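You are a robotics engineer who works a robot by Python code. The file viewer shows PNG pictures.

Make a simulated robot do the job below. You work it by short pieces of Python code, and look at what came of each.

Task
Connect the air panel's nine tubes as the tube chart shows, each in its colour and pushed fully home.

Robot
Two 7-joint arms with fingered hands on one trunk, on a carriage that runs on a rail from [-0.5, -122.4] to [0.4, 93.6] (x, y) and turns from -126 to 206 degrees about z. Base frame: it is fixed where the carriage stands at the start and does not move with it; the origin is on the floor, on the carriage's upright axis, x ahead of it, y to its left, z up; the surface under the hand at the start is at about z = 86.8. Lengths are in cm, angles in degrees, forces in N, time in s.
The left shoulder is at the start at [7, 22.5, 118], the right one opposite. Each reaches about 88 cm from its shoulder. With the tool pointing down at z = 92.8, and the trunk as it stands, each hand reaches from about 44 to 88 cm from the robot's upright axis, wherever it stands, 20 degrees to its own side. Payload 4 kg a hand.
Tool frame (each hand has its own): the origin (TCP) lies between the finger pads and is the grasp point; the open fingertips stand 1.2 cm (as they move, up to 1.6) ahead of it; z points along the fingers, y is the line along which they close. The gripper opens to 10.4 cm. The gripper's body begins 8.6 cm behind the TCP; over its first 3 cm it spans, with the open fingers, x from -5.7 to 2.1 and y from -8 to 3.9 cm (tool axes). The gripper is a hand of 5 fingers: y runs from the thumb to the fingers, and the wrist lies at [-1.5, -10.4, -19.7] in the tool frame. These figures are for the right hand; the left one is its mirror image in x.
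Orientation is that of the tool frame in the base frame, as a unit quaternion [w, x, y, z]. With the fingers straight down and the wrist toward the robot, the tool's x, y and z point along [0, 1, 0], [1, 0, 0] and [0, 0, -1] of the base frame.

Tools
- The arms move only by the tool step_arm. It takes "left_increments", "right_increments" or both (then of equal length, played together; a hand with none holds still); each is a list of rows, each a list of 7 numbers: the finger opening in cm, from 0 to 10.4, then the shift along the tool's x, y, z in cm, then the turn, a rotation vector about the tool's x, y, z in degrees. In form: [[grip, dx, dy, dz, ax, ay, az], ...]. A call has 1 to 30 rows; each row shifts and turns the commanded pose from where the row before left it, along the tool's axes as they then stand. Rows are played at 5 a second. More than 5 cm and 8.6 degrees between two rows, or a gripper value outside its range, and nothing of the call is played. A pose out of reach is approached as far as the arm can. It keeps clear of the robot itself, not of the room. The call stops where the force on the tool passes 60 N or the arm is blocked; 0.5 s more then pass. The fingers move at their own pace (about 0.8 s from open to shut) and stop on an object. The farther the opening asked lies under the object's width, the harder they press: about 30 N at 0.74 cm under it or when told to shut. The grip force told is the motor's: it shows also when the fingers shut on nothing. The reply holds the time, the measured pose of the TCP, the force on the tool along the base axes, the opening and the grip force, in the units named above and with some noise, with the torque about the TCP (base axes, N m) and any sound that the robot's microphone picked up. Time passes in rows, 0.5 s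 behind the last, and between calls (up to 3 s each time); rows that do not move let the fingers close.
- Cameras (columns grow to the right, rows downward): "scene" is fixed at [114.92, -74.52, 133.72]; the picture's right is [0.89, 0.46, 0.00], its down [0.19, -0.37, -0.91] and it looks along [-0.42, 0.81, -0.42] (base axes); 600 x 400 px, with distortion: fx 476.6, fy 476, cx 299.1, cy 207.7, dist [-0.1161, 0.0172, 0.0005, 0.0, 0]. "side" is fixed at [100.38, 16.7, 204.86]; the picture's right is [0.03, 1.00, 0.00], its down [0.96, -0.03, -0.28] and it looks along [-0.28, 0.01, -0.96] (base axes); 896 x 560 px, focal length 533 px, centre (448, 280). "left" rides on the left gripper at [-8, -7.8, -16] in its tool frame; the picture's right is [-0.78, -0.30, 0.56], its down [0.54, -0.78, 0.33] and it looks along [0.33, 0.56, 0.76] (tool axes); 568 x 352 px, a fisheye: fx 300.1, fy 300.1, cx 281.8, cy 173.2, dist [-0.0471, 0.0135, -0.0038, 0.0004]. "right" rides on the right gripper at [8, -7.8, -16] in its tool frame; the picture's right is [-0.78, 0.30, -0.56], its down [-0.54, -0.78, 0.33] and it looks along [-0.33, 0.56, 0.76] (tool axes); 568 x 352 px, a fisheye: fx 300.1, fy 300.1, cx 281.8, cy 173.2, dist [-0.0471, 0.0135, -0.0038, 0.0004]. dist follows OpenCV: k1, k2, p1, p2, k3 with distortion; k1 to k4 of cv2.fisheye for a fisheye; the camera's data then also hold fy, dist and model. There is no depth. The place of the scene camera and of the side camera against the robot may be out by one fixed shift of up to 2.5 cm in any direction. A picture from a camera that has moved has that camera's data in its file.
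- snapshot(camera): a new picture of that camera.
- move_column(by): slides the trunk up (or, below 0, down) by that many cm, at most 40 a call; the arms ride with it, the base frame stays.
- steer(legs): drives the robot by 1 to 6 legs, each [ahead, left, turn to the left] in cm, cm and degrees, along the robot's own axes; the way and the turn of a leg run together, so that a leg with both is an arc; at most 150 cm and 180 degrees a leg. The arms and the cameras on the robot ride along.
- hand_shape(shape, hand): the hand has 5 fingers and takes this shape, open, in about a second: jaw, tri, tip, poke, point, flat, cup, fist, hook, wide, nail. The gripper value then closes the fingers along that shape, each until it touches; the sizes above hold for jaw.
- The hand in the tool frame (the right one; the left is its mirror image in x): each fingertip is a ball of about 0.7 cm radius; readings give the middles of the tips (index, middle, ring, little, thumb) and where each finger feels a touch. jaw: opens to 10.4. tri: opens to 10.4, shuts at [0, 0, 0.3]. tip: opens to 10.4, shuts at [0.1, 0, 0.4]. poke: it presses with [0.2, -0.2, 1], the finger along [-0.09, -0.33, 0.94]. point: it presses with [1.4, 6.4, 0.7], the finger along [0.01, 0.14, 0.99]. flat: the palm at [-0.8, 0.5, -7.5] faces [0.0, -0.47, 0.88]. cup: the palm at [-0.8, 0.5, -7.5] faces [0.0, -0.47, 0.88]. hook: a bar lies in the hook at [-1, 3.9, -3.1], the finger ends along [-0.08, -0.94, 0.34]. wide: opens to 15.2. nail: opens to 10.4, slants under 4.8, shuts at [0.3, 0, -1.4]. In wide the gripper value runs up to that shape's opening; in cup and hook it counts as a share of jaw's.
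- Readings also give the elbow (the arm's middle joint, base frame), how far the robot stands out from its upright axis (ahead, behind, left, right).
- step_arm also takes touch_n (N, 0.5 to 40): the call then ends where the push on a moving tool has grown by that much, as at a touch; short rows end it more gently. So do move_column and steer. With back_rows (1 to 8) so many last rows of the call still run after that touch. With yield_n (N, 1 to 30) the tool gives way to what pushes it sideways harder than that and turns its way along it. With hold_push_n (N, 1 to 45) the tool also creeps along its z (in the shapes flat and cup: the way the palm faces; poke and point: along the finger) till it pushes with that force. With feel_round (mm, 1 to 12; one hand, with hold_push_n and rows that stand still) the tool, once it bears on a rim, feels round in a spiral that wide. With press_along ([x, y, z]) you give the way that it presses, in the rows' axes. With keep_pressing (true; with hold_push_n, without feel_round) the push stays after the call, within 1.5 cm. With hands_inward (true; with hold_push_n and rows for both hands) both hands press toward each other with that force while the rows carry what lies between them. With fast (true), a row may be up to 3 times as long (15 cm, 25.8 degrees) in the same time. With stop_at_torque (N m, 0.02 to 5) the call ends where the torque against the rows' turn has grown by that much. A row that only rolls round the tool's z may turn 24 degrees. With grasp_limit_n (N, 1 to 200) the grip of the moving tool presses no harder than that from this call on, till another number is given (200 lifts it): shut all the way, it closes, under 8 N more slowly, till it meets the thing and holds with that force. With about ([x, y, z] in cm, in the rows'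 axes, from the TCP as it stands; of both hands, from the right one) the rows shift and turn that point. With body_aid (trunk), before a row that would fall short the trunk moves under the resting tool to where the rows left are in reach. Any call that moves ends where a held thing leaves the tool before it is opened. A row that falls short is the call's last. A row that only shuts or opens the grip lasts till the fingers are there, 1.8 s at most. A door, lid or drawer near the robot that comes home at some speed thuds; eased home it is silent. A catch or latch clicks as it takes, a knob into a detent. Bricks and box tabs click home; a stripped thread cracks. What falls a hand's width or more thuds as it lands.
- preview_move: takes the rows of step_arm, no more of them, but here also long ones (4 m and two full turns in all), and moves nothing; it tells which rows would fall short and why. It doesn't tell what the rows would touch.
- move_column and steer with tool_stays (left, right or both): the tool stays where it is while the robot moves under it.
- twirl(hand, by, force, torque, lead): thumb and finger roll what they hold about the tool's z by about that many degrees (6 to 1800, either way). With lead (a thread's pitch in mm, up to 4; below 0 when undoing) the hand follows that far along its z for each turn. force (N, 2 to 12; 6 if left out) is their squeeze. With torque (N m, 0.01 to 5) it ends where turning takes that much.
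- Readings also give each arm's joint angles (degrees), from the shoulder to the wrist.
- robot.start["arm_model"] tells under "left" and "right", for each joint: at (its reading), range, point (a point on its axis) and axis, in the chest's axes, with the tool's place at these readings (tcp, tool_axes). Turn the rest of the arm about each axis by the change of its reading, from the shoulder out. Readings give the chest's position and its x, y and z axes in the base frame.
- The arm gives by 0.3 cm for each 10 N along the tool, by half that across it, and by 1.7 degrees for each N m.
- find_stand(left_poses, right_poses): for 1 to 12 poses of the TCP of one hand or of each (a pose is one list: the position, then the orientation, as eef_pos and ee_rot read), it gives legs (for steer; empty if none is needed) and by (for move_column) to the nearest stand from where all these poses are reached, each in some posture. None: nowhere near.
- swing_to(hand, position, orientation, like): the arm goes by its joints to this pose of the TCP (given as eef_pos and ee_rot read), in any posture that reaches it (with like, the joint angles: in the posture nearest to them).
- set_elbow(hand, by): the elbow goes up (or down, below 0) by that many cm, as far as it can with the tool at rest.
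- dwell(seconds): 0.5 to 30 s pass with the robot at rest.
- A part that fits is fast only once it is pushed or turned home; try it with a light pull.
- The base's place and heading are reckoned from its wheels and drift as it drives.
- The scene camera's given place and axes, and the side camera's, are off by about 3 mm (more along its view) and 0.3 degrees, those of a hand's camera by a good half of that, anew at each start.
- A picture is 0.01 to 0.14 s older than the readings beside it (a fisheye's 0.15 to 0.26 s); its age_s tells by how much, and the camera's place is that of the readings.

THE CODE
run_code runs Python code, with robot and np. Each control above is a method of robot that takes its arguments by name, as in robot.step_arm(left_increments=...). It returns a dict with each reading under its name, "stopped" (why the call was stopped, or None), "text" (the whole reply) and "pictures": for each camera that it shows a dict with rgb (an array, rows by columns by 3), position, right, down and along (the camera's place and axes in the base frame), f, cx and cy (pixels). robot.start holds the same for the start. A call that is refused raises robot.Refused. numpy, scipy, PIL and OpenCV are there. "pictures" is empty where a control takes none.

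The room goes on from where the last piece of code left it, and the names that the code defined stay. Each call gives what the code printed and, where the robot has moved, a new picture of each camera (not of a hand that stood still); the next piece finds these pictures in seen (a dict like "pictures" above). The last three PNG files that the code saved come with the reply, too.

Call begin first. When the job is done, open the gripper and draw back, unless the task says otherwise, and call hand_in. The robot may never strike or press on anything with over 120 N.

Request:
begin()

```text
The code runs in /workdir/runs/start0.
time: 0.0
left_eef_pos: [35.98, 45.89, 111.4]
left_ee_rot: [0.0, 0.707, 0.707, 0.0]
left_ft_force: [0.4, -0.5, 0.8]
left_wrist_torque: [0.02, -0.02, 0.0]
left_grip_width: 10.37
left_gripper_force: 0.1
left_shape: jaw
left_fingertips: [[-0.6, 5.79, 0.33], [1.07, 5.84, 0.36], [2.84, 5.97, -0.07], [4.33, 5.71, -1.85], [-0.01, -5.85, 0.25]]
left_joint angles: [-2.3, 65.6, 52.0, 125.9, 80.2, -108.7, 16.6]
left_elbow: [7.52, 54.17, 105.4]
right_eef_pos: [56.4, 0.01, 113.86]
right_ee_rot: [0.0, 0.707, 0.707, 0.001]
right_ft_force: [-0.7, -0.2, -0.2]
right_wrist_torque: [-0.02, -0.01, 0.02]
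right_grip_width: 10.36
right_gripper_force: 0.0
right_shape: jaw
right_fingertips: [[0.62, 5.77, 0.23], [-1.12, 5.95, 0.46], [-2.82, 5.82, 0.01], [-4.27, 5.73, -1.92], [0.03, -5.86, 0.19]]
right_joint angles: [99.6, 18.3, -75.0, 96.9, -115.3, 98.2, -106.7]
right_elbow: [39.57, -31.67, 124.1]
trunk travel left (down, up): [-67.5, 26.5]
robot x, y, heading: [0.2, 0.06, -0.1]
stands out: [63.8, 22.8, 115.6, 144.5]
chest position: [0.06, 0.01, 118.04]
chest axes: [[1.0, 0.0, 0.0], [0.0, 1.0, 0.0], [0.0, 0.0, 1.0]]
at 0 s; pictures: scene, right, left, side
```

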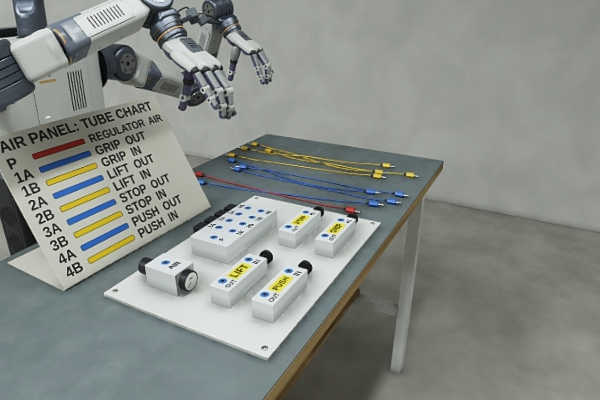

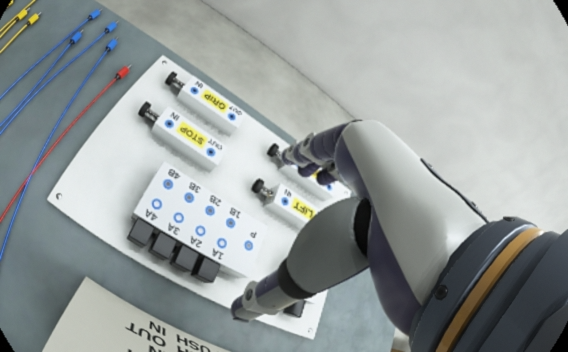

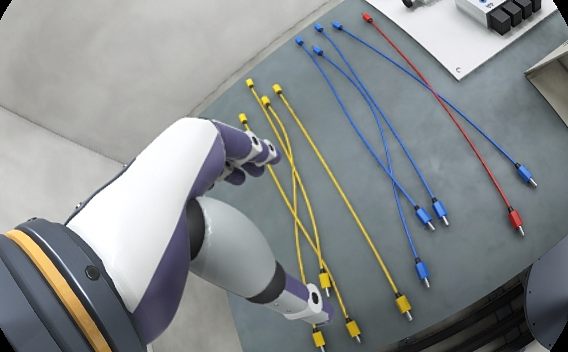

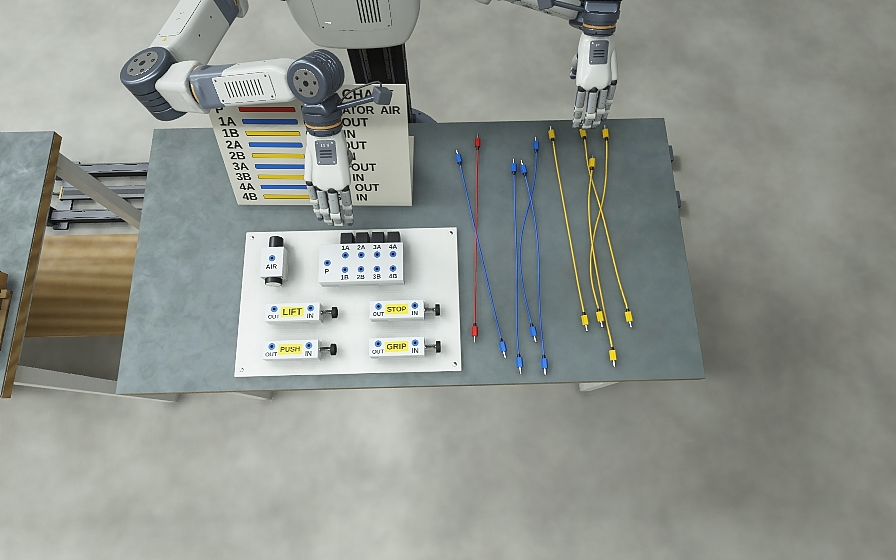

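```python
import cv2, json
from PIL import Image
print(robot.start.keys())
for k,p in robot.start['pictures'].items():
    print(k,{a:(b if a!='rgb' else b.shape) for a,b in p.items()})
print(robot.start['arm_model'])
def crop(p,box,s,name):
    im=p['rgb'] if isinstance(p,dict) else p
    x0,y0,x1,y1=box
    c=im[y0:y1,x0:x1]
    c=cv2.resize(c,None,fx=s,fy=s,interpolation=cv2.INTER_CUBIC)
    Image.fromarray(c).save(name)
P=robot.start['pictures']
crop(P['scene'],(0,90,300,370),4,'a.png')
crop(P['side'],(220,210,480,390),5,'b.png')
crop(P['side'],(430,110,680,390),4,'c.png')
```

```text
dict_keys(['stopped', 'text', 'time', 'left_eef_pos', 'left_ee_rot', 'left_ft_force', 'left_wrist_torque', 'left_grip_width', 'left_gripper_force', 'left_shape', 'left_fingertips', 'left_joint angles', 'left_elbow', 'right_eef_pos', 'right_ee_rot', 'right_ft_force', 'right_wrist_torque', 'right_grip_width', 'right_gripper_force', 'right_shape', 'right_fingertips', 'right_joint angles', 'right_elbow', 'trunk travel left (down, up)', 'robot x, y, heading', 'stands out', 'chest position', 'chest axes', 'pictures', 'arm_model'])
scene {'position': array([114.92, -74.52, 133.72]), 'right': array([0.8872, 0.4613, 0.    ]), 'down': array([ 0.1916, -0.3685, -0.9097]), 'along': array([-0.4197,  0.8071, -0.4153]), 'f': 476.6, 'cx': 299.1, 'cy': 207.7, 'fy': 476.0, 'dist': array([-0.1161,  0.0172,  0.0005,  0.    ,  0.    ]), 'model': 'radial', 'age_s': 0.034, 'rgb': (400, 600, 3)}
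right {'position': array([ 48.64,   8.1 , 129.69]), 'right': array([ 0.2966, -0.7753,  0.5575]), 'down': array([-0.7763, -0.5358, -0.332 ]), 'along': array([ 0.5562, -0.3344, -0.7608]), 'f': 300.1, 'cx': 281.8, 'cy': 173.2, 'fy': 300.1, 'dist': array([-0.0471,  0.0135, -0.0038,  0.0004]), 'model': 'fisheye', 'age_s': 0.212, 'rgb': (352, 568, 3)}
left {'position': array([ 28.13,  37.77, 127.48]), 'right': array([-0.2966, -0.7755, -0.5574]), 'down': array([-0.7772,  0.5352, -0.331 ]), 'along': array([ 0.5549,  0.3351, -0.7614]), 'f': 300.1, 'cx': 281.8, 'cy': 173.2, 'fy': 300.1, 'dist': array([-0.0471,  0.0135, -0.0038,  0.0004]), 'model': 'fisheye', 'age_s': 0.236, 'rgb': (352, 568, 3)}
side {'position': array([100.38,  16.7 , 204.86]), 'right': array([0.0289, 0.9996, 0.    ]), 'down': array([ 0.9598, -0.0278, -0.2793]), 'along': array([-0.2792,  0.0081, -0.9602]), 'f': 533.2, 'cx': 448.0, 'cy': 280.0, 'age_s': 0.054, 'rgb': (560, 896, 3)}
{'left': {'at': [-2.31, 65.6, 51.97, 125.87, 80.16, -108.7, 16.57], 'range': [[-66.0, 170.0], [-23.0, 147.0], [-147.0, 147.0], [2.0, 144.0], [-164.0, 164.0], [-115.0, 115.0], [-172.0, 172.0]], 'point': [[7.0, 15.5, 0.0], [7.0, 22.5, 0.0], [6.83, 31.79, -4.21], [7.72, 54.11, -12.65], [13.9, 53.21, -4.29], [25.47, 47.33, 13.17], [28.78, 47.33, 8.78]], 'axis': [[0.0, -1.0, 0.0], [0.9992, 0.0, -0.0403], [0.0167, -0.9107, 0.4128], [0.7644, -0.2545, -0.5924], [-0.532, 0.27, -0.8025], [-0.2282, -0.9585, -0.1711], [-0.6018, 0.0007, 0.7986]], 'slides': [False, False, False, False, False, False, False], 'tcp': [35.92, 45.82, -6.55], 'tool_axes': [[0.0004, 1.0, -0.0005], [1.0, -0.0004, 0.0], [0.0, -0.0005, -1.0]]}, 'right': {'at': [99.63, 18.28, -75.0, 96.92, -115.26, 98.18, -106.67], 'range': [[-66.0, 170.0], [-23.0, 147.0], [-147.0, 147.0], [2.0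, 144.0], [-164.0, 164.0], [-115.0, 115.0], [-172.0, 172.0]], 'point': [[7.0, -15.5, 0.0], [7.0, -22.5, 0.0], [16.55, -25.7, 1.62], [39.34, -31.33, 6.01], [42.7, -22.02, 9.32], [45.76, -1.39, 15.51], [49.07, -1.39, 11.11]], 'axis': [[0.0, -1.0, 0.0], [0.1673, 0.0, -0.9859], [0.9361, -0.3137, 0.1589], [-0.2417, -0.2457, 0.9387], [0.1408, 0.9483, 0.2845], [-0.7652, 0.2865, -0.5765], [0.6018, 0.0002, -0.7987]], 'slides': [False, False, False, False, False, False, False], 'tcp': [56.2, 0.11, -4.22], 'tool_axes': [[-0.0004, 1.0, -0.0001], [1.0, 0.0004, 0.0], [0.0, -0.0001, -1.0]]}}
at 0 s; pictures: a.png, b.png, c.png
```

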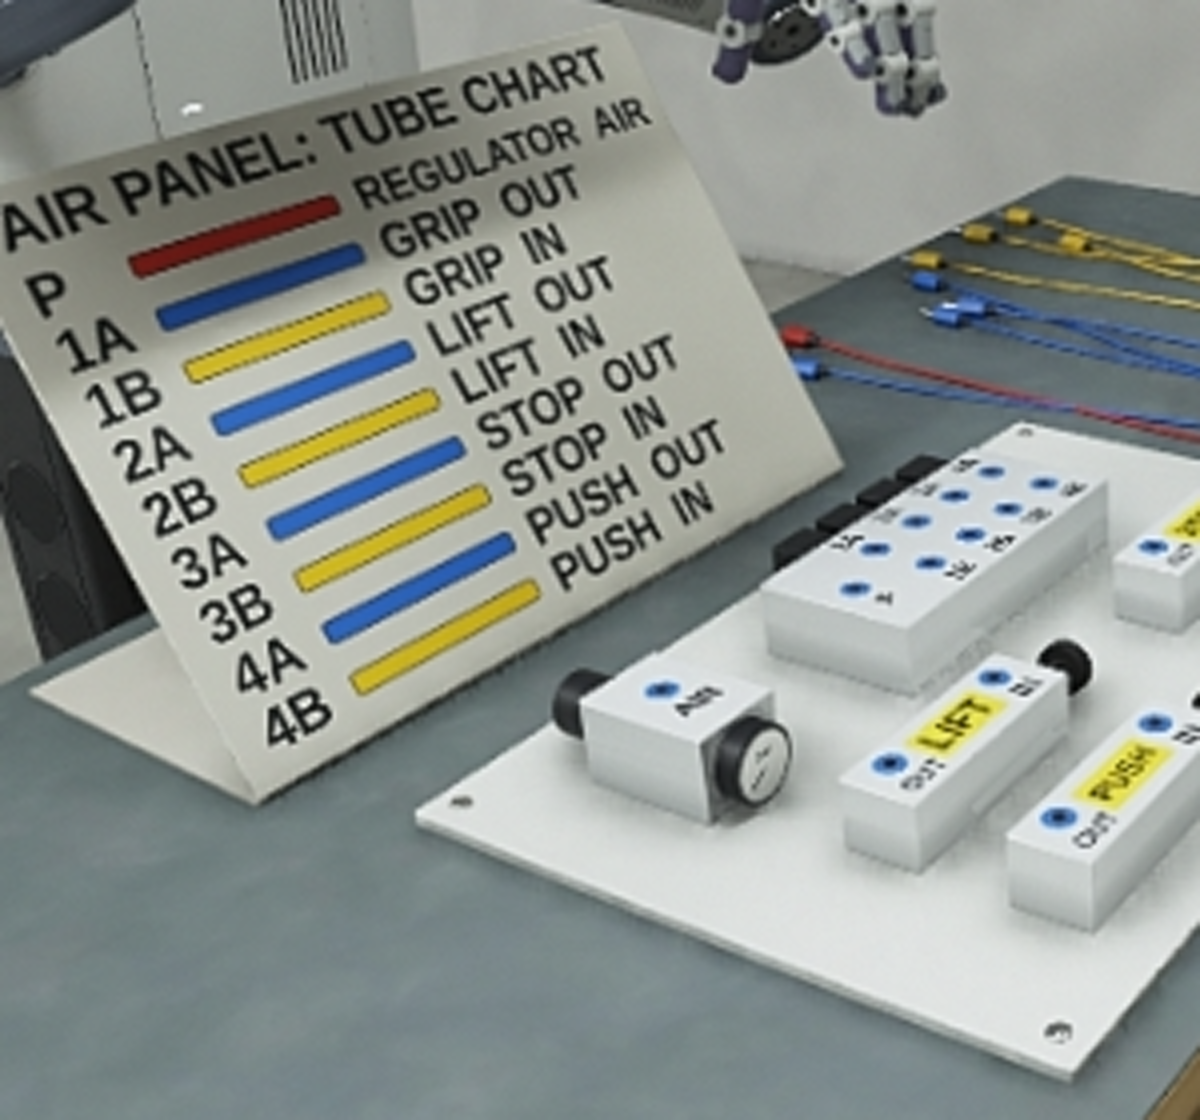

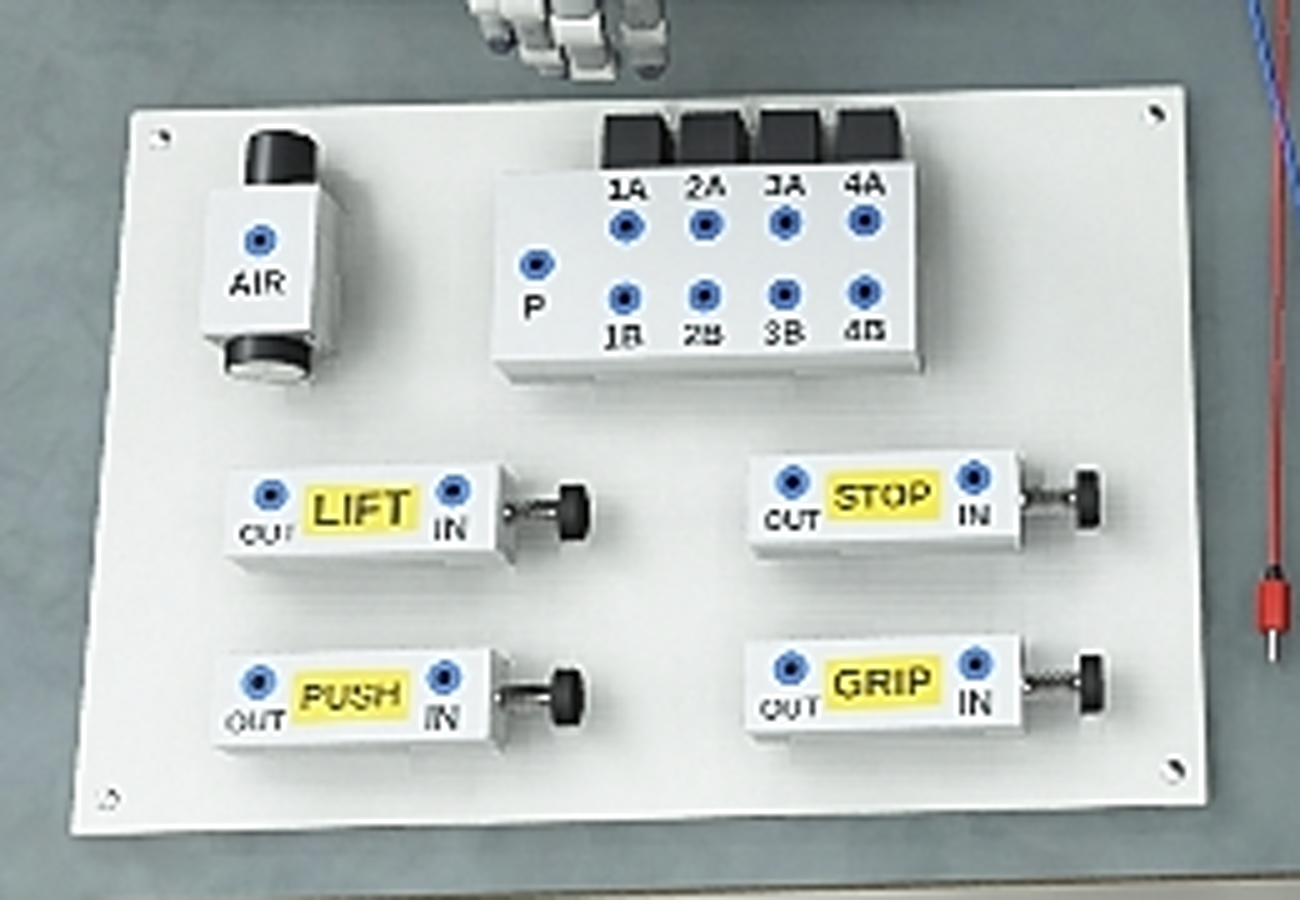

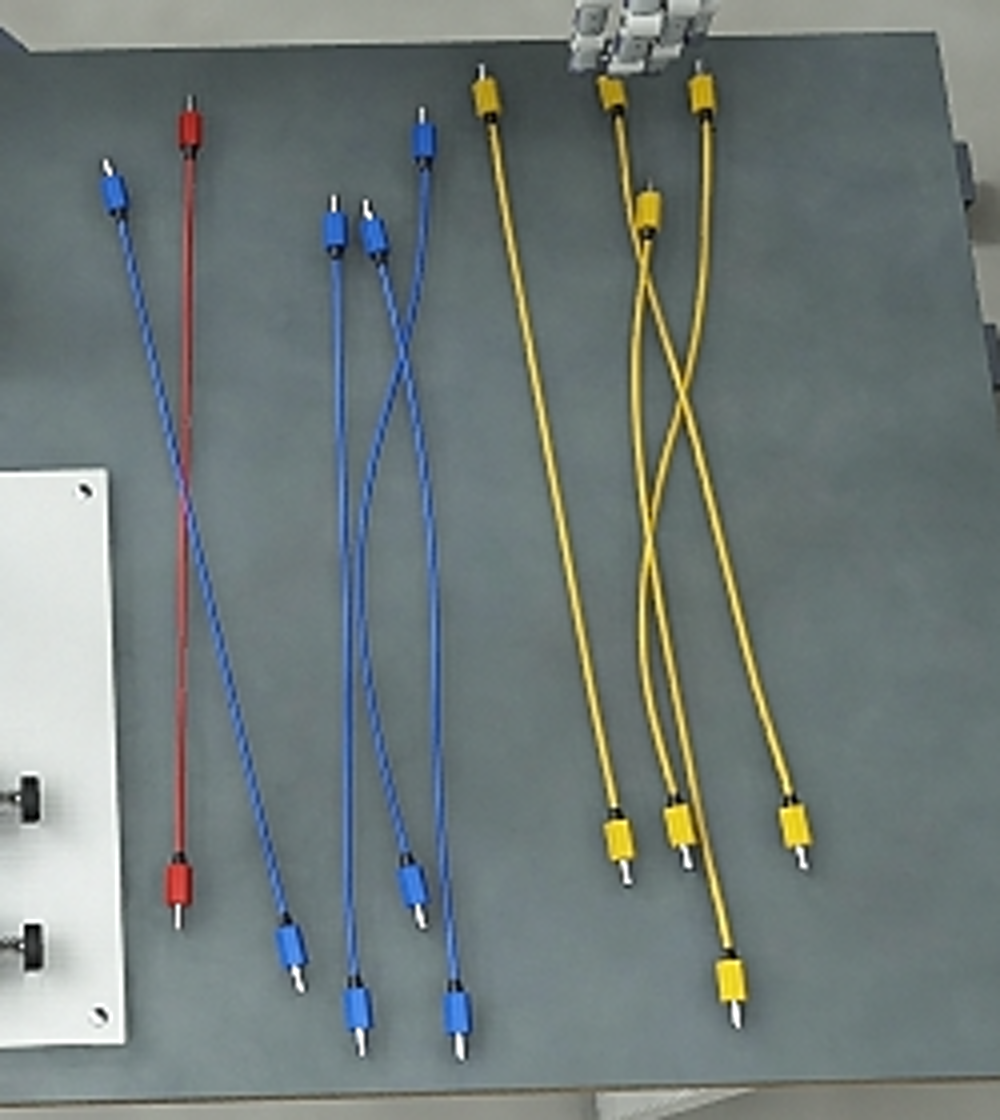

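```python
import time
from scipy.spatial.transform import Rotation as Rot
from scipy.optimize import least_squares
np.set_printoptions(precision=2,suppress=True,linewidth=160)
def camR(p):
    R=np.array([p['right'],p['down'],p['along']],float)
    u,s,vt=np.linalg.svd(R); return u@vt
def proj(p,X):
    X=np.atleast_2d(np.array(X,float)); c=(X-p['position'])@camR(p).T
    f=p['f']; fy=p.get('fy',f); m=p.get('model')
    if m=='fisheye':
        r=np.hypot(c[:,0],c[:,1])+1e-12; th=np.arctan2(r,c[:,2]); k=p['dist']
        td=th*(1+k[0]*th**2+k[1]*th**4+k[2]*th**6+k[3]*th**8)
        x=c[:,0]/r*td; y=c[:,1]/r*td
    else:
        x=c[:,0]/c[:,2]; y=c[:,1]/c[:,2]
        if m=='radial':
            k1,k2,p1,p2,k3=p['dist']; r2=x*x+y*y; d=1+k1*r2+k2*r2**2+k3*r2**3
            x,y=x*d+2*p1*x*y+p2*(r2+2*x*x), y*d+p1*(r2+2*y*y)+2*p2*x*y
    return np.c_[f*x+p['cx'],fy*y+p['cy']]
def ray(p,uv):
    uv=np.atleast_2d(np.array(uv,float)); f=p['f']; fy=p.get('fy',f); m=p.get('model')
    x=(uv[:,0]-p['cx'])/f; y=(uv[:,1]-p['cy'])/fy
    if m=='fisheye':
        td=np.hypot(x,y)+1e-12; th=td.copy(); k=p['dist']
        for i in range(15): th=td/(1+k[0]*th**2+k[1]*th**4+k[2]*th**6+k[3]*th**8)
        c=np.c_[x/td*np.sin(th),y/td*np.sin(th),np.cos(th)]
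    else:
        if m=='radial':
            k1,k2,p1,p2,k3=p['dist']; x0,y0=x.copy(),y.copy()
            for i in range(20):
                r2=x*x+y*y; d=1+k1*r2+k2*r2**2+k3*r2**3
                x,y=(x0-2*p1*x*y-p2*(r2+2*x*x))/d,(y0-p1*(r2+2*y*y)-2*p2*x*y)/d
        c=np.c_[x,y,np.ones_like(x)]; c/=np.linalg.norm(c,axis=1)[:,None]
    return c@camR(p)
def onz(p,uv,z):
    d=ray(p,uv); t=(z-p['position'][2])/d[:,2]; return p['position']+d*t[:,None]
def tri(obs):
    A=np.zeros((3,3)); b=np.zeros(3)
    for p,uv in obs:
        d=ray(p,uv)[0]; M=np.eye(3)-np.outer(d,d); A+=M; b+=M@p['position']
    X=np.linalg.solve(A,b)
    return X,[float(np.linalg.norm(proj(p,X)[0]-uv)) for p,uv in obs]
S=P['side']; C=P['scene']
def b2(u,v): return (220+(u+.5)/5-.5,210+(v+.5)/5-.5)
def a2(u,v): return ((u+.5)/4-.5,90+(v+.5)/4-.5)
def c2(u,v): return (430+(u+.5)/4-.5,110+(v+.5)/4-.5)
pp={'AIR':((260,240),(661,690)),'P':((536,264),(855,588)),'1A':((626,226),(875,549)),'4A':((865,220),(991,471)),'1B':((624,298),(931,563)),'4B':((865,292),(1044,483)),'LO':((271,494),(889,764)),'LI':((453,490),(993,678)),'PO':((259,682),(1058,818)),'PI':((444,677),(1155,722)),'SO':((792,482),(1153,546)),'corner':((73,833),(1072,1068))}
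for k,(u,v) in pp.items(): print(k,tri([(S,b2(*u)),(C,a2(*v))]))
for nm,u in dict(r1=(190,130),r1t=(191,95),r2=(178,885),r2t=(178,928),b1=(113,193),b2=(290,945),y1=(703,95),y2=(730,980),bb=(457,1013)).items():
    print(nm,onz(S,c2(*u),87.4))
print(onz(S,[(237,205),(411,205),(153,129),(663,118),(704,379),(117,393)],86.8))
```

```text
AIR (array([ 60.82, -21.97,  90.54]), [0.5277154411980122, 0.671571337069713])
P (array([62.18, -9.57, 90.13]), [0.45284489666936917, 0.5230095267167296])
1A (array([60.45, -5.57, 90.06]), [0.42326731295586445, 0.47135005156505694])
4A (array([60.44,  5.28, 90.03]), [0.3089144070446109, 0.31692674771126583])
1B (array([63.89, -5.56, 90.08]), [0.46143174729055, 0.5185650978018035])
4B (array([63.88,  5.28, 90.03]), [0.32639490389740256, 0.3372542251820894])
LO (array([ 72.43, -21.03,  89.72]), [0.480813608578987, 0.6352619404184517])
LI (array([ 72.44, -13.01,  89.67]), [0.3293151454983778, 0.40424599969647623])
PO (array([ 80.76, -21.06,  89.71]), [0.2809200609820168, 0.3819358361660807])
PI (array([ 80.79, -13.03,  89.77]), [0.28548489477250527, 0.35848595614371154])
SO (array([72.48,  1.99, 89.64]), [0.22637633795453205, 0.2445324430510926])
corner (array([ 86.62, -29.97,  86.22]), [0.2142711926769083, 0.3287716069619574])
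r1 [[30.83 25.94 87.4 ]]
r1t [[28.38 26.11 87.4 ]]
r2 [[78.22 23.18 87.4 ]]
r2t [[80.63 23.07 87.4 ]]
b1 [[35.05 21.02 87.4 ]]
b2 [[81.76 29.23 87.4 ]]
y1 [[29.3  58.02 87.4 ]]
y2 [[84.4  53.36 87.4 ]]
bb [[85.77 38.18 87.4 ]]
[[ 45.81 -32.47  86.8 ]
 [ 47.02   9.35  86.8 ]
 [ 24.41 -55.26  86.8 ]
 [ 24.97  73.29  86.8 ]
 [ 90.22  73.03  86.8 ]
 [ 89.52 -54.91  86.8 ]]
at 0 s; pictures: none, as the robot has not moved
```

```python
last=dict(robot.start)
def q2R(q): return Rot.from_quat([q[1],q[2],q[3],q[0]]).as_matrix()
def R2q(R):
    q=Rot.from_matrix(R).as_quat(); return [float(q[3]),float(q[0]),float(q[1]),float(q[2])]
def upd(r):
    global last
    for k,v in r.items():
        if k!='pictures': last[k]=v
    return r
def pose(h,r=None):
    r=r or last
    return np.array(r[h+'_eef_pos'],float),q2R(r[h+'_ee_rot'])
G={'left':10.4,'right':10.4}
r=upd(robot.hand_shape(shape='tip',hand='right')); print(r['text'])
r=upd(robot.step_arm(right_increments=[[1.3,0,0,0,0,0,0]]*2)); print(r['text']); G['right']=1.3
print(r['right_eef_pos'],r['right_ee_rot'])
crop(r['pictures']['scene'],(120,0,320,140),6,'a.png')
s=robot.snapshot(camera='side'); print(s.keys(), s['pictures'].keys())
```

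```text
time: 0.9
left_eef_pos: [35.98, 45.89, 111.4]
left_ee_rot: [0.0, 0.707, 0.707, 0.0]
left_ft_force: [0.0, -0.3, 0.2]
left_wrist_torque: [-0.02, 0.02, 0.02]
left_grip_width: 10.37
left_gripper_force: 0.1
left_shape: jaw
left_fingertips: [[-0.6, 5.79, 0.33], [1.07, 5.84, 0.36], [2.84, 5.97, -0.07], [4.33, 5.71, -1.85], [-0.01, -5.85, 0.25]]
left_joint angles: [-2.3, 65.6, 52.0, 125.9, 80.2, -108.7, 16.6]
left_elbow: [7.52, 54.17, 105.4]
right_eef_pos: [56.39, 0.01, 113.86]
right_ee_rot: [0.0, 0.707, 0.707, 0.001]
right_ft_force: [0.1, -0.7, 0.6]
right_wrist_torque: [-0.01, 0.0, -0.01]
right_grip_width: 10.31
right_gripper_force: 0.1
right_shape: tip
right_fingertips: [[0.11, 5.84, 0.32], [-0.9, -0.28, -4.37], [-2.45, -0.82, -5.02], [-3.63, -0.95, -5.5], [0.03, -5.86, 0.19]]
right_joint angles: [99.6, 18.3, -75.0, 96.9, -115.3, 98.2, -106.7]
right_elbow: [39.57, -31.67, 124.1]
trunk travel left (down, up): [-67.5, 26.5]
robot x, y, heading: [0.2, 0.06, -0.1]
stands out: [62.9, 22.8, 115.6, 144.5]
chest position: [0.06, 0.01, 118.04]
chest axes: [[1.0, 0.0, 0.0], [0.0, 1.0, 0.0], [0.0, 0.0, 1.0]]
time: 3.4
left_eef_pos: [35.98, 45.89, 111.4]
left_ee_rot: [0.0, 0.707, 0.707, 0.0]
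left_ft_force: [0.0, 0.6, 0.0]
left_mean force: [0.17, 0.17, -0.05]
left_wrist_torque: [-0.01, -0.01, 0.0]
left_grip_width: 10.37
left_gripper_force: 0.1
left_shape: jaw
left_fingertips: [[-0.6, 5.79, 0.33], [1.07, 5.84, 0.36], [2.84, 5.97, -0.07], [4.33, 5.71, -1.85], [-0.01, -5.85, 0.25]]
left_joint angles: [-2.3, 65.6, 52.0, 125.9, 80.2, -108.7, 16.6]
left_elbow: [7.52, 54.17, 105.4]
right_eef_pos: [56.4, 0.01, 113.86]
right_ee_rot: [0.0, 0.707, 0.707, 0.001]
right_ft_force: [0.2, -1.2, -1.2]
right_mean force: [0.09, -0.03, 0.05]
right_wrist_torque: [0.01, -0.01, -0.01]
right_grip_width: 1.0
right_gripper_force: 0.1
right_shape: tip
right_fingertips: [[-0.05, 1.35, 0.45], [-0.87, -0.47, -4.68], [-2.43, -0.62, -5.56], [-3.71, -0.72, -6.17], [0.03, -1.4, 0.3]]
right_joint angles: [99.6, 18.3, -75.0, 96.9, -115.3, 98.2, -106.7]
right_elbow: [39.57, -31.67, 124.1]
right joints allow a turn about the tool's z of: [100.0, -50.0]
trunk travel left (down, up): [-67.5, 26.5]
robot x, y, heading: [0.2, 0.06, -0.1]
stands out: [60.4, 22.8, 115.6, 144.5]
chest position: [0.06, 0.01, 118.04]
chest axes: [[1.0, 0.0, 0.0], [0.0, 1.0, 0.0], [0.0, 0.0, 1.0]]
[56.4, 0.01, 113.86] [0.0, 0.707, 0.707, 0.001]
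Traceback (most recent call last):
  File "code3", line 18, in <module>
    crop(r['pictures']['scene'],(120,0,320,140),6,'a.png')
         ~~~~~~~~~~~~~^^^^^^^^^
KeyError: 'scene'
at 3 s; pictures: scene, right, side
```

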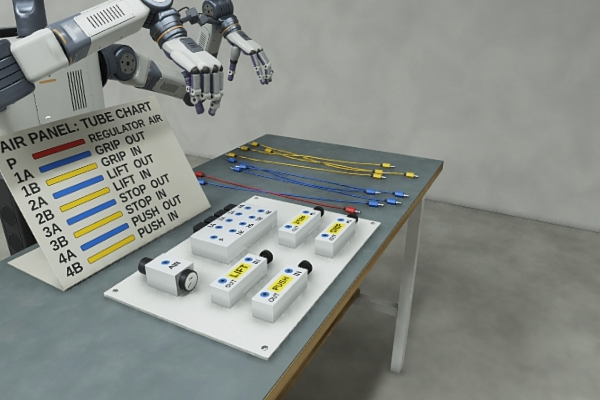

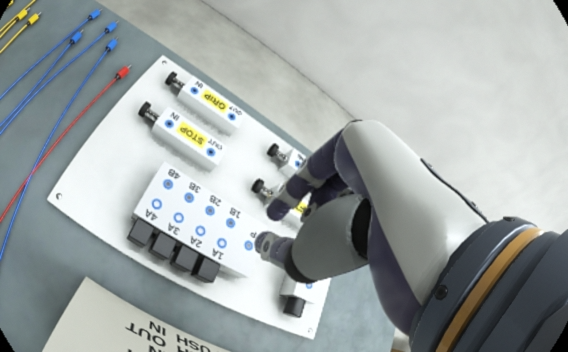

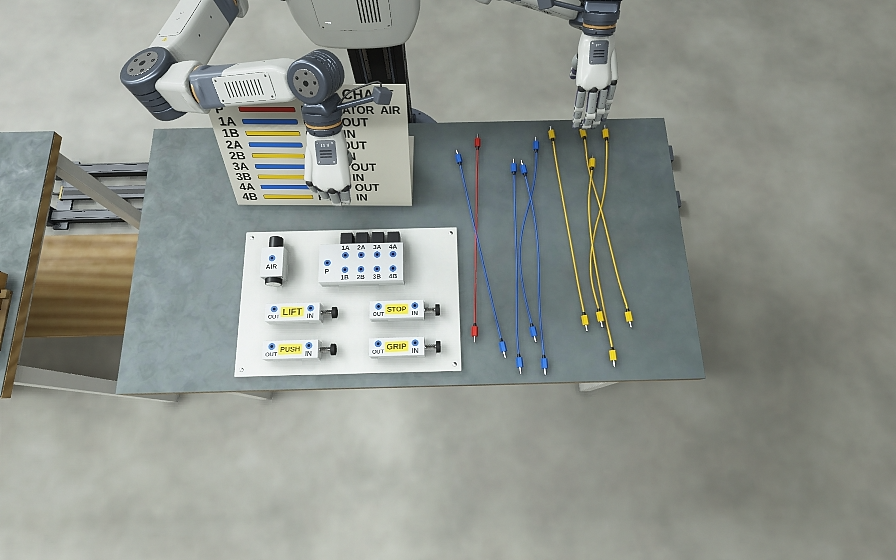

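```python
print(r['pictures'].keys())
def snap(c):
    s=robot.snapshot(camera=c); upd(s)
    p=s['pictures'][c]
    if c in('left','right'):
        p['tcp'],p['R']=pose(c)
    p['cam']=c
    return p
s=robot.snapshot(camera='right'); print(s.keys()); print(s['text']); print({a:b for a,b in s['pictures']['right'].items() if a!='rgb'})
crop(snap('scene'),(130,0,300,130),7,'a.png')
crop(s['pictures']['right'],(200,100,420,320),5,'b.png')
import inspect
print([m for m in dir(robot) if not m.startswith('_')])
```

```text
dict_keys([])
dict_keys(['stopped', 'text', 'taken', 'pictures'])
taken
{'position': array([ 48.64,   8.1 , 129.69]), 'right': array([ 0.3 , -0.78,  0.56]), 'down': array([-0.78, -0.54, -0.33]), 'along': array([ 0.56, -0.33, -0.76]), 'f': 300.1, 'cx': 281.8, 'cy': 173.2, 'fy': 300.1, 'dist': array([-0.05,  0.01, -0.  ,  0.  ]), 'model': 'fisheye', 'age_s': 0.204}
['Refused', 'start']
at 3 s; pictures: a.png, b.png
```

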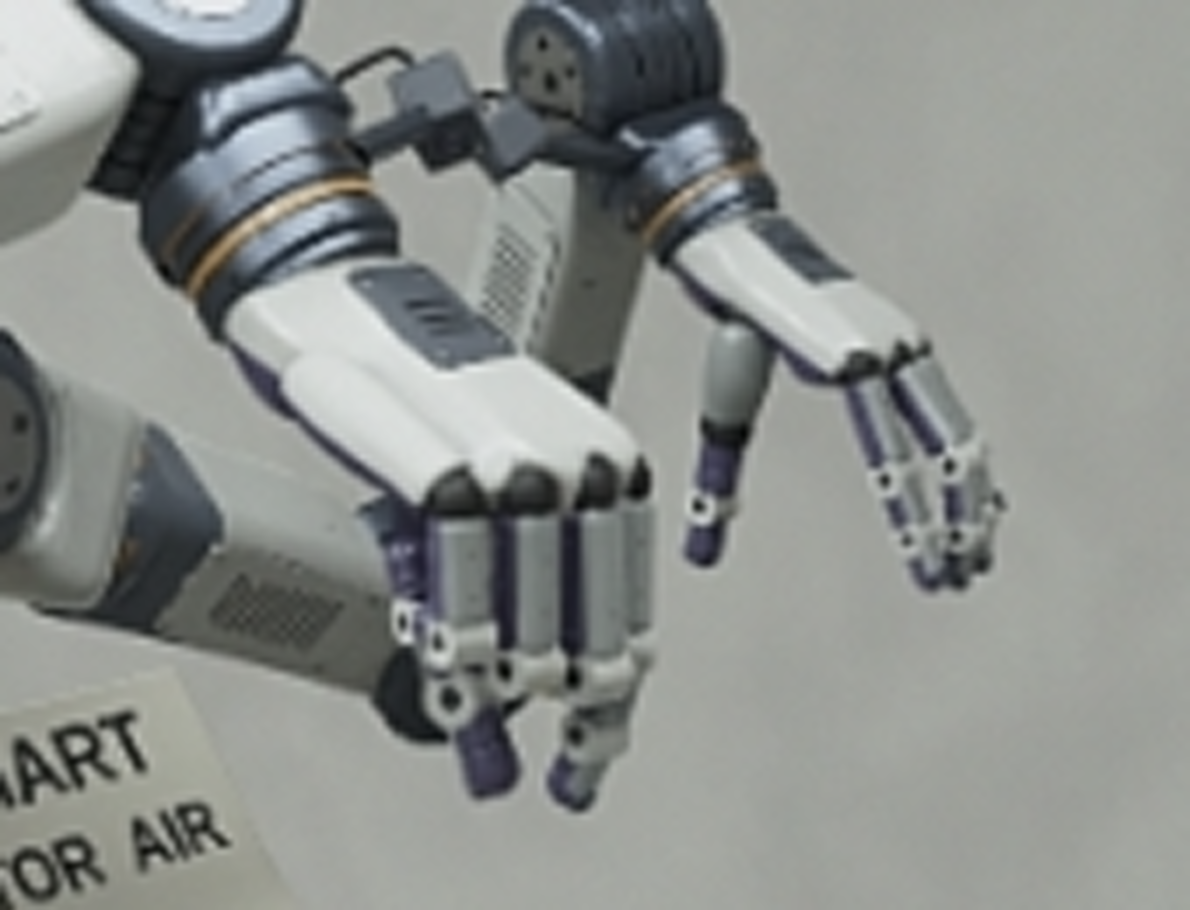

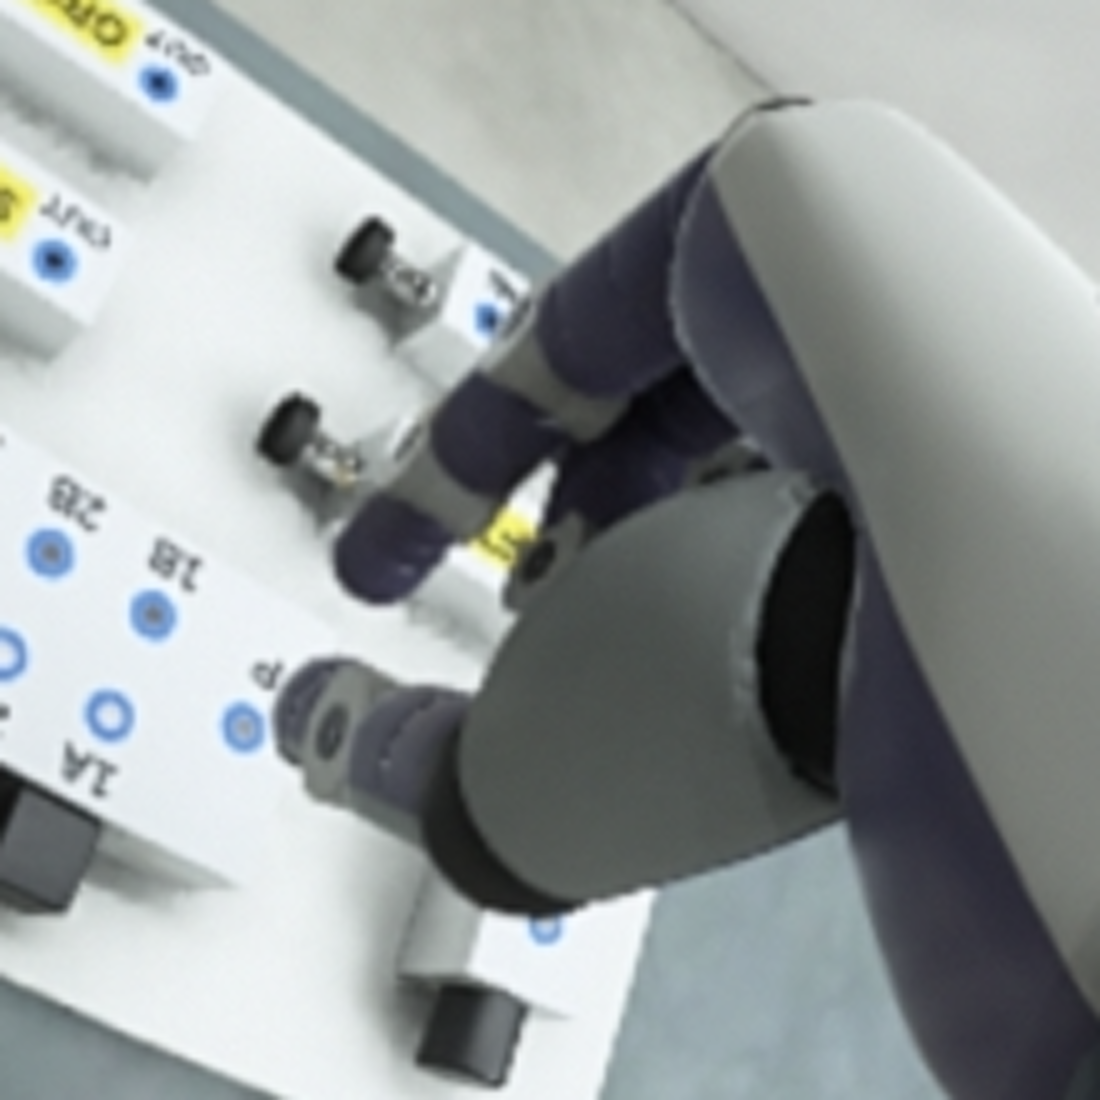

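```python
AM=robot.start['arm_model']
def unit(v): v=np.array(v,float); return v/np.linalg.norm(v)
def rv(ax,deg): return Rot.from_rotvec(unit(ax)*np.radians(deg)).as_matrix()
def Rz(d): return rv([0,0,1],d)
def _rod(k,a):
    K=np.array([[0,-k[2],k[1]],[k[2],0,-k[0]],[-k[1],k[0],0]]); return np.eye(3)+np.sin(a)*K+(1-np.cos(a))*K@K
_M={h:(np.array(AM[h]['at']),np.array(AM[h]['point']),np.array([unit(a) for a in AM[h]['axis']]),np.array(AM[h]['tcp']),np.array(AM[h]['tool_axes']).T,np.array(AM[h]['range'])) for h in AM}
def fk(h,q,full=False):
    at,pt,ax,tcp,Rt,rg=_M[h]; R=np.eye(3); t=np.zeros(3); pts=[]; axs=[]
    for i in range(7):
        pts.append(R@pt[i]+t); axs.append(R@ax[i])
        Ri=_rod(ax[i],np.radians(q[i]-at[i])); t=t+R@(pt[i]-Ri@pt[i]); R=R@Ri
    if full: return R@tcp+t,R@Rt,np.array(pts),np.array(axs)
    return R@tcp+t,R@Rt
def ik(h,p,R,q0,it=60,margin=4):
    rg=_M[h][5]; q=np.array(q0,float)
    for k in range(it):
        pp_,RR,pts,axs=fk(h,q,True)
        e=np.r_[(p-pp_)/20,Rot.from_matrix(R@RR.T).as_rotvec()]
        if np.linalg.norm(e)<1e-3: break
        J=np.vstack([np.cross(axs,pp_-pts).T/20,axs.T])
        for _ in range(2):
            dq=J.T@np.linalg.solve(J@J.T+2e-3*np.eye(6),e)
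            bad=((q<=rg[:,0]+margin+1e-6)&(dq<0))|((q>=rg[:,1]-margin-1e-6)&(dq>0))
            if not bad.any(): break
            J[:,bad]=0
        m=np.abs(dq).max(); dq*=min(1,0.35/max(m,1e-9))
        q=np.clip(q+np.degrees(dq),rg[:,0]+margin,rg[:,1]-margin)
    return q,np.linalg.norm(e)
def chest(): return np.array(last['chest position'],float),np.array(last['chest axes'],float).T
def iks(h,p,R,ch=None,n=12,seed=0):
    c,Rc=ch or chest(); pc=Rc.T@(np.array(p)-c); Rr=Rc.T@R
    rg=_M[h][5]; rs=np.random.RandomState(seed); out=[]
    for k in range(n):
        q0=np.array([rs.uniform(20,110),rs.uniform(0,70),rs.uniform(-90,90),rs.uniform(40,110),rs.uniform(-140,140),rs.uniform(-90,90),rs.uniform(-140,140)])
        q,e=ik(h,pc,Rr,q0)
        if e<3e-3:
            pts=fk(h,q,True)[2]; out.append((float(np.minimum(q-rg[:,0],rg[:,1]-q).min()),q,c+Rc@pts[3],c+Rc@pts[5]))
    return sorted(out,key=lambda t:-t[0])
SG={'right':-1,'left':1}
def a_tool(h,th): return np.array([SG[h]*np.sin(np.radians(th)),0,np.cos(np.radians(th))])
def dirv(az): return np.array([np.cos(np.radians(az)),np.sin(np.radians(az)),0])
def Rfrom(h,z,a,th):
    x=(a-np.cos(np.radians(th))*z)/(SG[h]*np.sin(np.radians(th))); return np.c_[x,np.cross(z,x),z]
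DN=np.array([0,0,-1.])
def Rpick(h,az,th=45):
    a=dirv(az); z=np.cos(np.radians(th))*a+np.sin(np.radians(th))*DN; return Rfrom(h,z,a,th)
def Rins(h,az,th=45):
    z=np.cos(np.radians(th))*DN+np.sin(np.radians(th))*dirv(az); return Rfrom(h,z,DN,th)
def Rdown(az): return Rz(az)@np.array([[0,1,0],[1,0,0],[0,0,-1.]])
def mkrows(p0,R0,wps,grip,sc=3.0,sd=7.0,nmin=1):
    rows=[]; p,R=p0.copy(),R0.copy()
    for (p1,R1) in wps:
        p1=np.array(p1,float); w=Rot.from_matrix(R.T@R1).as_rotvec()
        n=max(nmin,int(np.ceil(max(np.linalg.norm(p1-p)/sc,np.degrees(np.linalg.norm(w))/sd)-1e-6)))
        dp=(p1-p)/n; dR=Rot.from_rotvec(w/n).as_matrix()
        for i in range(n):
            rows.append([float(grip)]+[float(v) for v in R.T@dp]+[float(v) for v in np.degrees(w/n)]); R=R@dR
        p=p1
    return rows
def st(h,r=None):
    r=r or last; p,R=pose(h,r)
    return f"{h} p={p} F={r.get(h+'_ft_force')} w={r.get(h+'_grip_width')} gf={r.get(h+'_gripper_force')} q={r.get(h+'_joint angles')} stop={r.get('stopped')}"
KNOWN=('time','left','right','trunk travel','robot x','stands out','chest')
def extra(r):
    return [l for l in r['text'].split('\n') if not l.startswith(KNOWN) or 'touch' in l or 'short' in l]
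def play(h,rows,quiet=False,**kw):
    for i in range(0,len(rows),30):
        r=upd(robot.step_arm(**{h+'_increments':rows[i:i+30]},**kw))
        G[h]=rows[i:i+30][-1][0]
        ex=extra(r)
        if ex and not quiet: print('  >>',ex)
        if r['stopped']: break
    return r
def goto(h,p=None,R=None,grip=None,sc=3.0,sd=7.0,via=[],nmin=1,quiet=False,**kw):
    p0,R0=pose(h); p=p0 if p is None else np.array(p,float); R=R0 if R is None else R
    rows=mkrows(p0,R0,list(via)+[(p,R)],G[h] if grip is None else grip,sc,sd,nmin)
    r=play(h,rows,quiet=quiet,**kw); p1,R1=pose(h)
    e=np.linalg.norm(p1-p); ea=np.degrees(np.linalg.norm(Rot.from_matrix(R1.T@R).as_rotvec()))
    if (e>0.3 or ea>1.5 or r['stopped']) and not quiet: print('  goto off',round(e,2),round(ea,1),st(h))
    return r
def prev(h,wps):
    p0,R0=pose(h); rows=mkrows(p0,R0,wps,G[h],1000,60)
    return robot.preview_move(**{h+'_increments':rows})['text']
c,Rc=chest()
for h in('left','right'):
    p,R=fk(h,last[h+'_joint angles']); print(c+Rc@p,pose(h)[0])
t=time.time()
for h in('left','right'):
  for nm,p,R in [('far',[80,25,87.6],Rpick(h,0)),('farY',[83,54,87.6],Rpick(h,0)),('near',[31,26,87.6],Rpick(h,180))]:
    for cy in(-40,-20,0,20,40,60):
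        s=iks(h,p,R,(np.array([0,cy,118.]),np.eye(3)),n=8)
        if s: print(h,nm,cy,len(s),round(s[0][0]),s[0][1].round(),s[0][2].round())
print(time.time()-t)
```

```text
[ 35.97  45.81 111.51] [ 35.98  45.89 111.4 ]
[ 56.29   0.09 113.8 ] [ 56.4    0.01 113.86]
left far 0 6 38 [ 63.  27. -49.  40. -80.  50.  61.] [ 35.  37. 105.]
left far 20 6 38 [ 75.  15. -89.  45. 113. -27. -96.] [ 39.  50. 110.]
left farY 40 6 26 [ 69.  13. -59.  28. -78.  44.  63.] [ 39.  69. 107.]
left near -40 6 28 [ 44.   5.  62.  84. -88. -80.   2.] [ 31. -13.  95.]
left near -20 5 6 [  28.  -17.   40.  108.  -90. -100.    5.] [24. -6. 90.]
left near 0 1 4 [ 108.   26. -143.  111.  -64.   94.  -39.] [ 37.  36. 126.]
left near 20 1 4 [ 110.  -12. -143.   93.  -34.   87.  -40.] [ 39.  34. 128.]
right far 20 5 24 [ 73.   1. -81.  34.  99. -28. -89.] [ 40.  -1. 108.]
right far 40 6 45 [ 64.  23. -60.  47. -84.  41.  75.] [ 36.   6. 105.]
right far 60 6 5 [  72.   21.  -17.    7.   80.  -65. -144.] [ 38.  26. 110.]
right farY 60 6 24 [ 71.   6. -65.  26. -78.  38.  69.] [ 39.  36. 108.]
right near 20 2 4 [  96.  -19. -127.   72.  -40.  104.  -29.] [ 39.  10. 120.]
right near 40 1 4 [ 109.    3. -143.  103.  -46.   87.  -38.] [ 40.  17. 128.]
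right near 60 1 9 [ 103.   45. -137.  113.  -80.  106.  -44.] [ 32.  14. 122.]
7.828845739364624
at 3 s; pictures: none, as the robot has not moved
```

```python
print('chart top',tri([(S,(405.5,85)),(C,a2(617,25))]), 'chart foot',tri([(S,(412,205)),(C,a2(843,468))]))
CAL=[]
def still(h,n=1): return play(h,[[G[h],0,0,0,0,0,0]]*n)
def look(h):
    upd(robot.dwell(seconds=0.5)); return snap(h)
p=look('right'); CAL.append(p)
goto('right',[68,-10,106],Rdown(0)); CAL.append(look('right')); print(st('right'),last['right_elbow'])
goto('right',[72,-14,102],Rdown(25)); CAL.append(look('right')); print(st('right'),last['right_elbow'])
Image.fromarray(np.vstack([cv2.resize(p['rgb'],None,fx=2,fy=2,interpolation=cv2.INTER_CUBIC) for p in CAL[1:]])).save('a.png')
```

```text
chart top (array([ 31.61,  10.04, 111.51]), [0.18749599590336027, 0.15564656357697582]) chart foot (array([46.57,  9.55, 85.6 ]), [0.34417933929072647, 0.33901527954955996])
right p=[ 67.8   -9.87 105.89] F=[-1.6, -0.8, 0.5] w=1.0 gf=0.1 q=[91.4, 27.1, -79.1, 83.1, -120.5, 80.3, -124.5] stop=None [37.9, -36.38, 119.05]
right p=[ 72.07 -13.99 102.01] F=[-0.3, -0.1, -0.4] w=1.0 gf=0.0 q=[86.1, 30.3, -76.0, 70.2, -106.6, 64.3, -164.8] stop=None [37.35, -38.26, 116.26]
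at 8 s; pictures: scene, right, side, a.png
```

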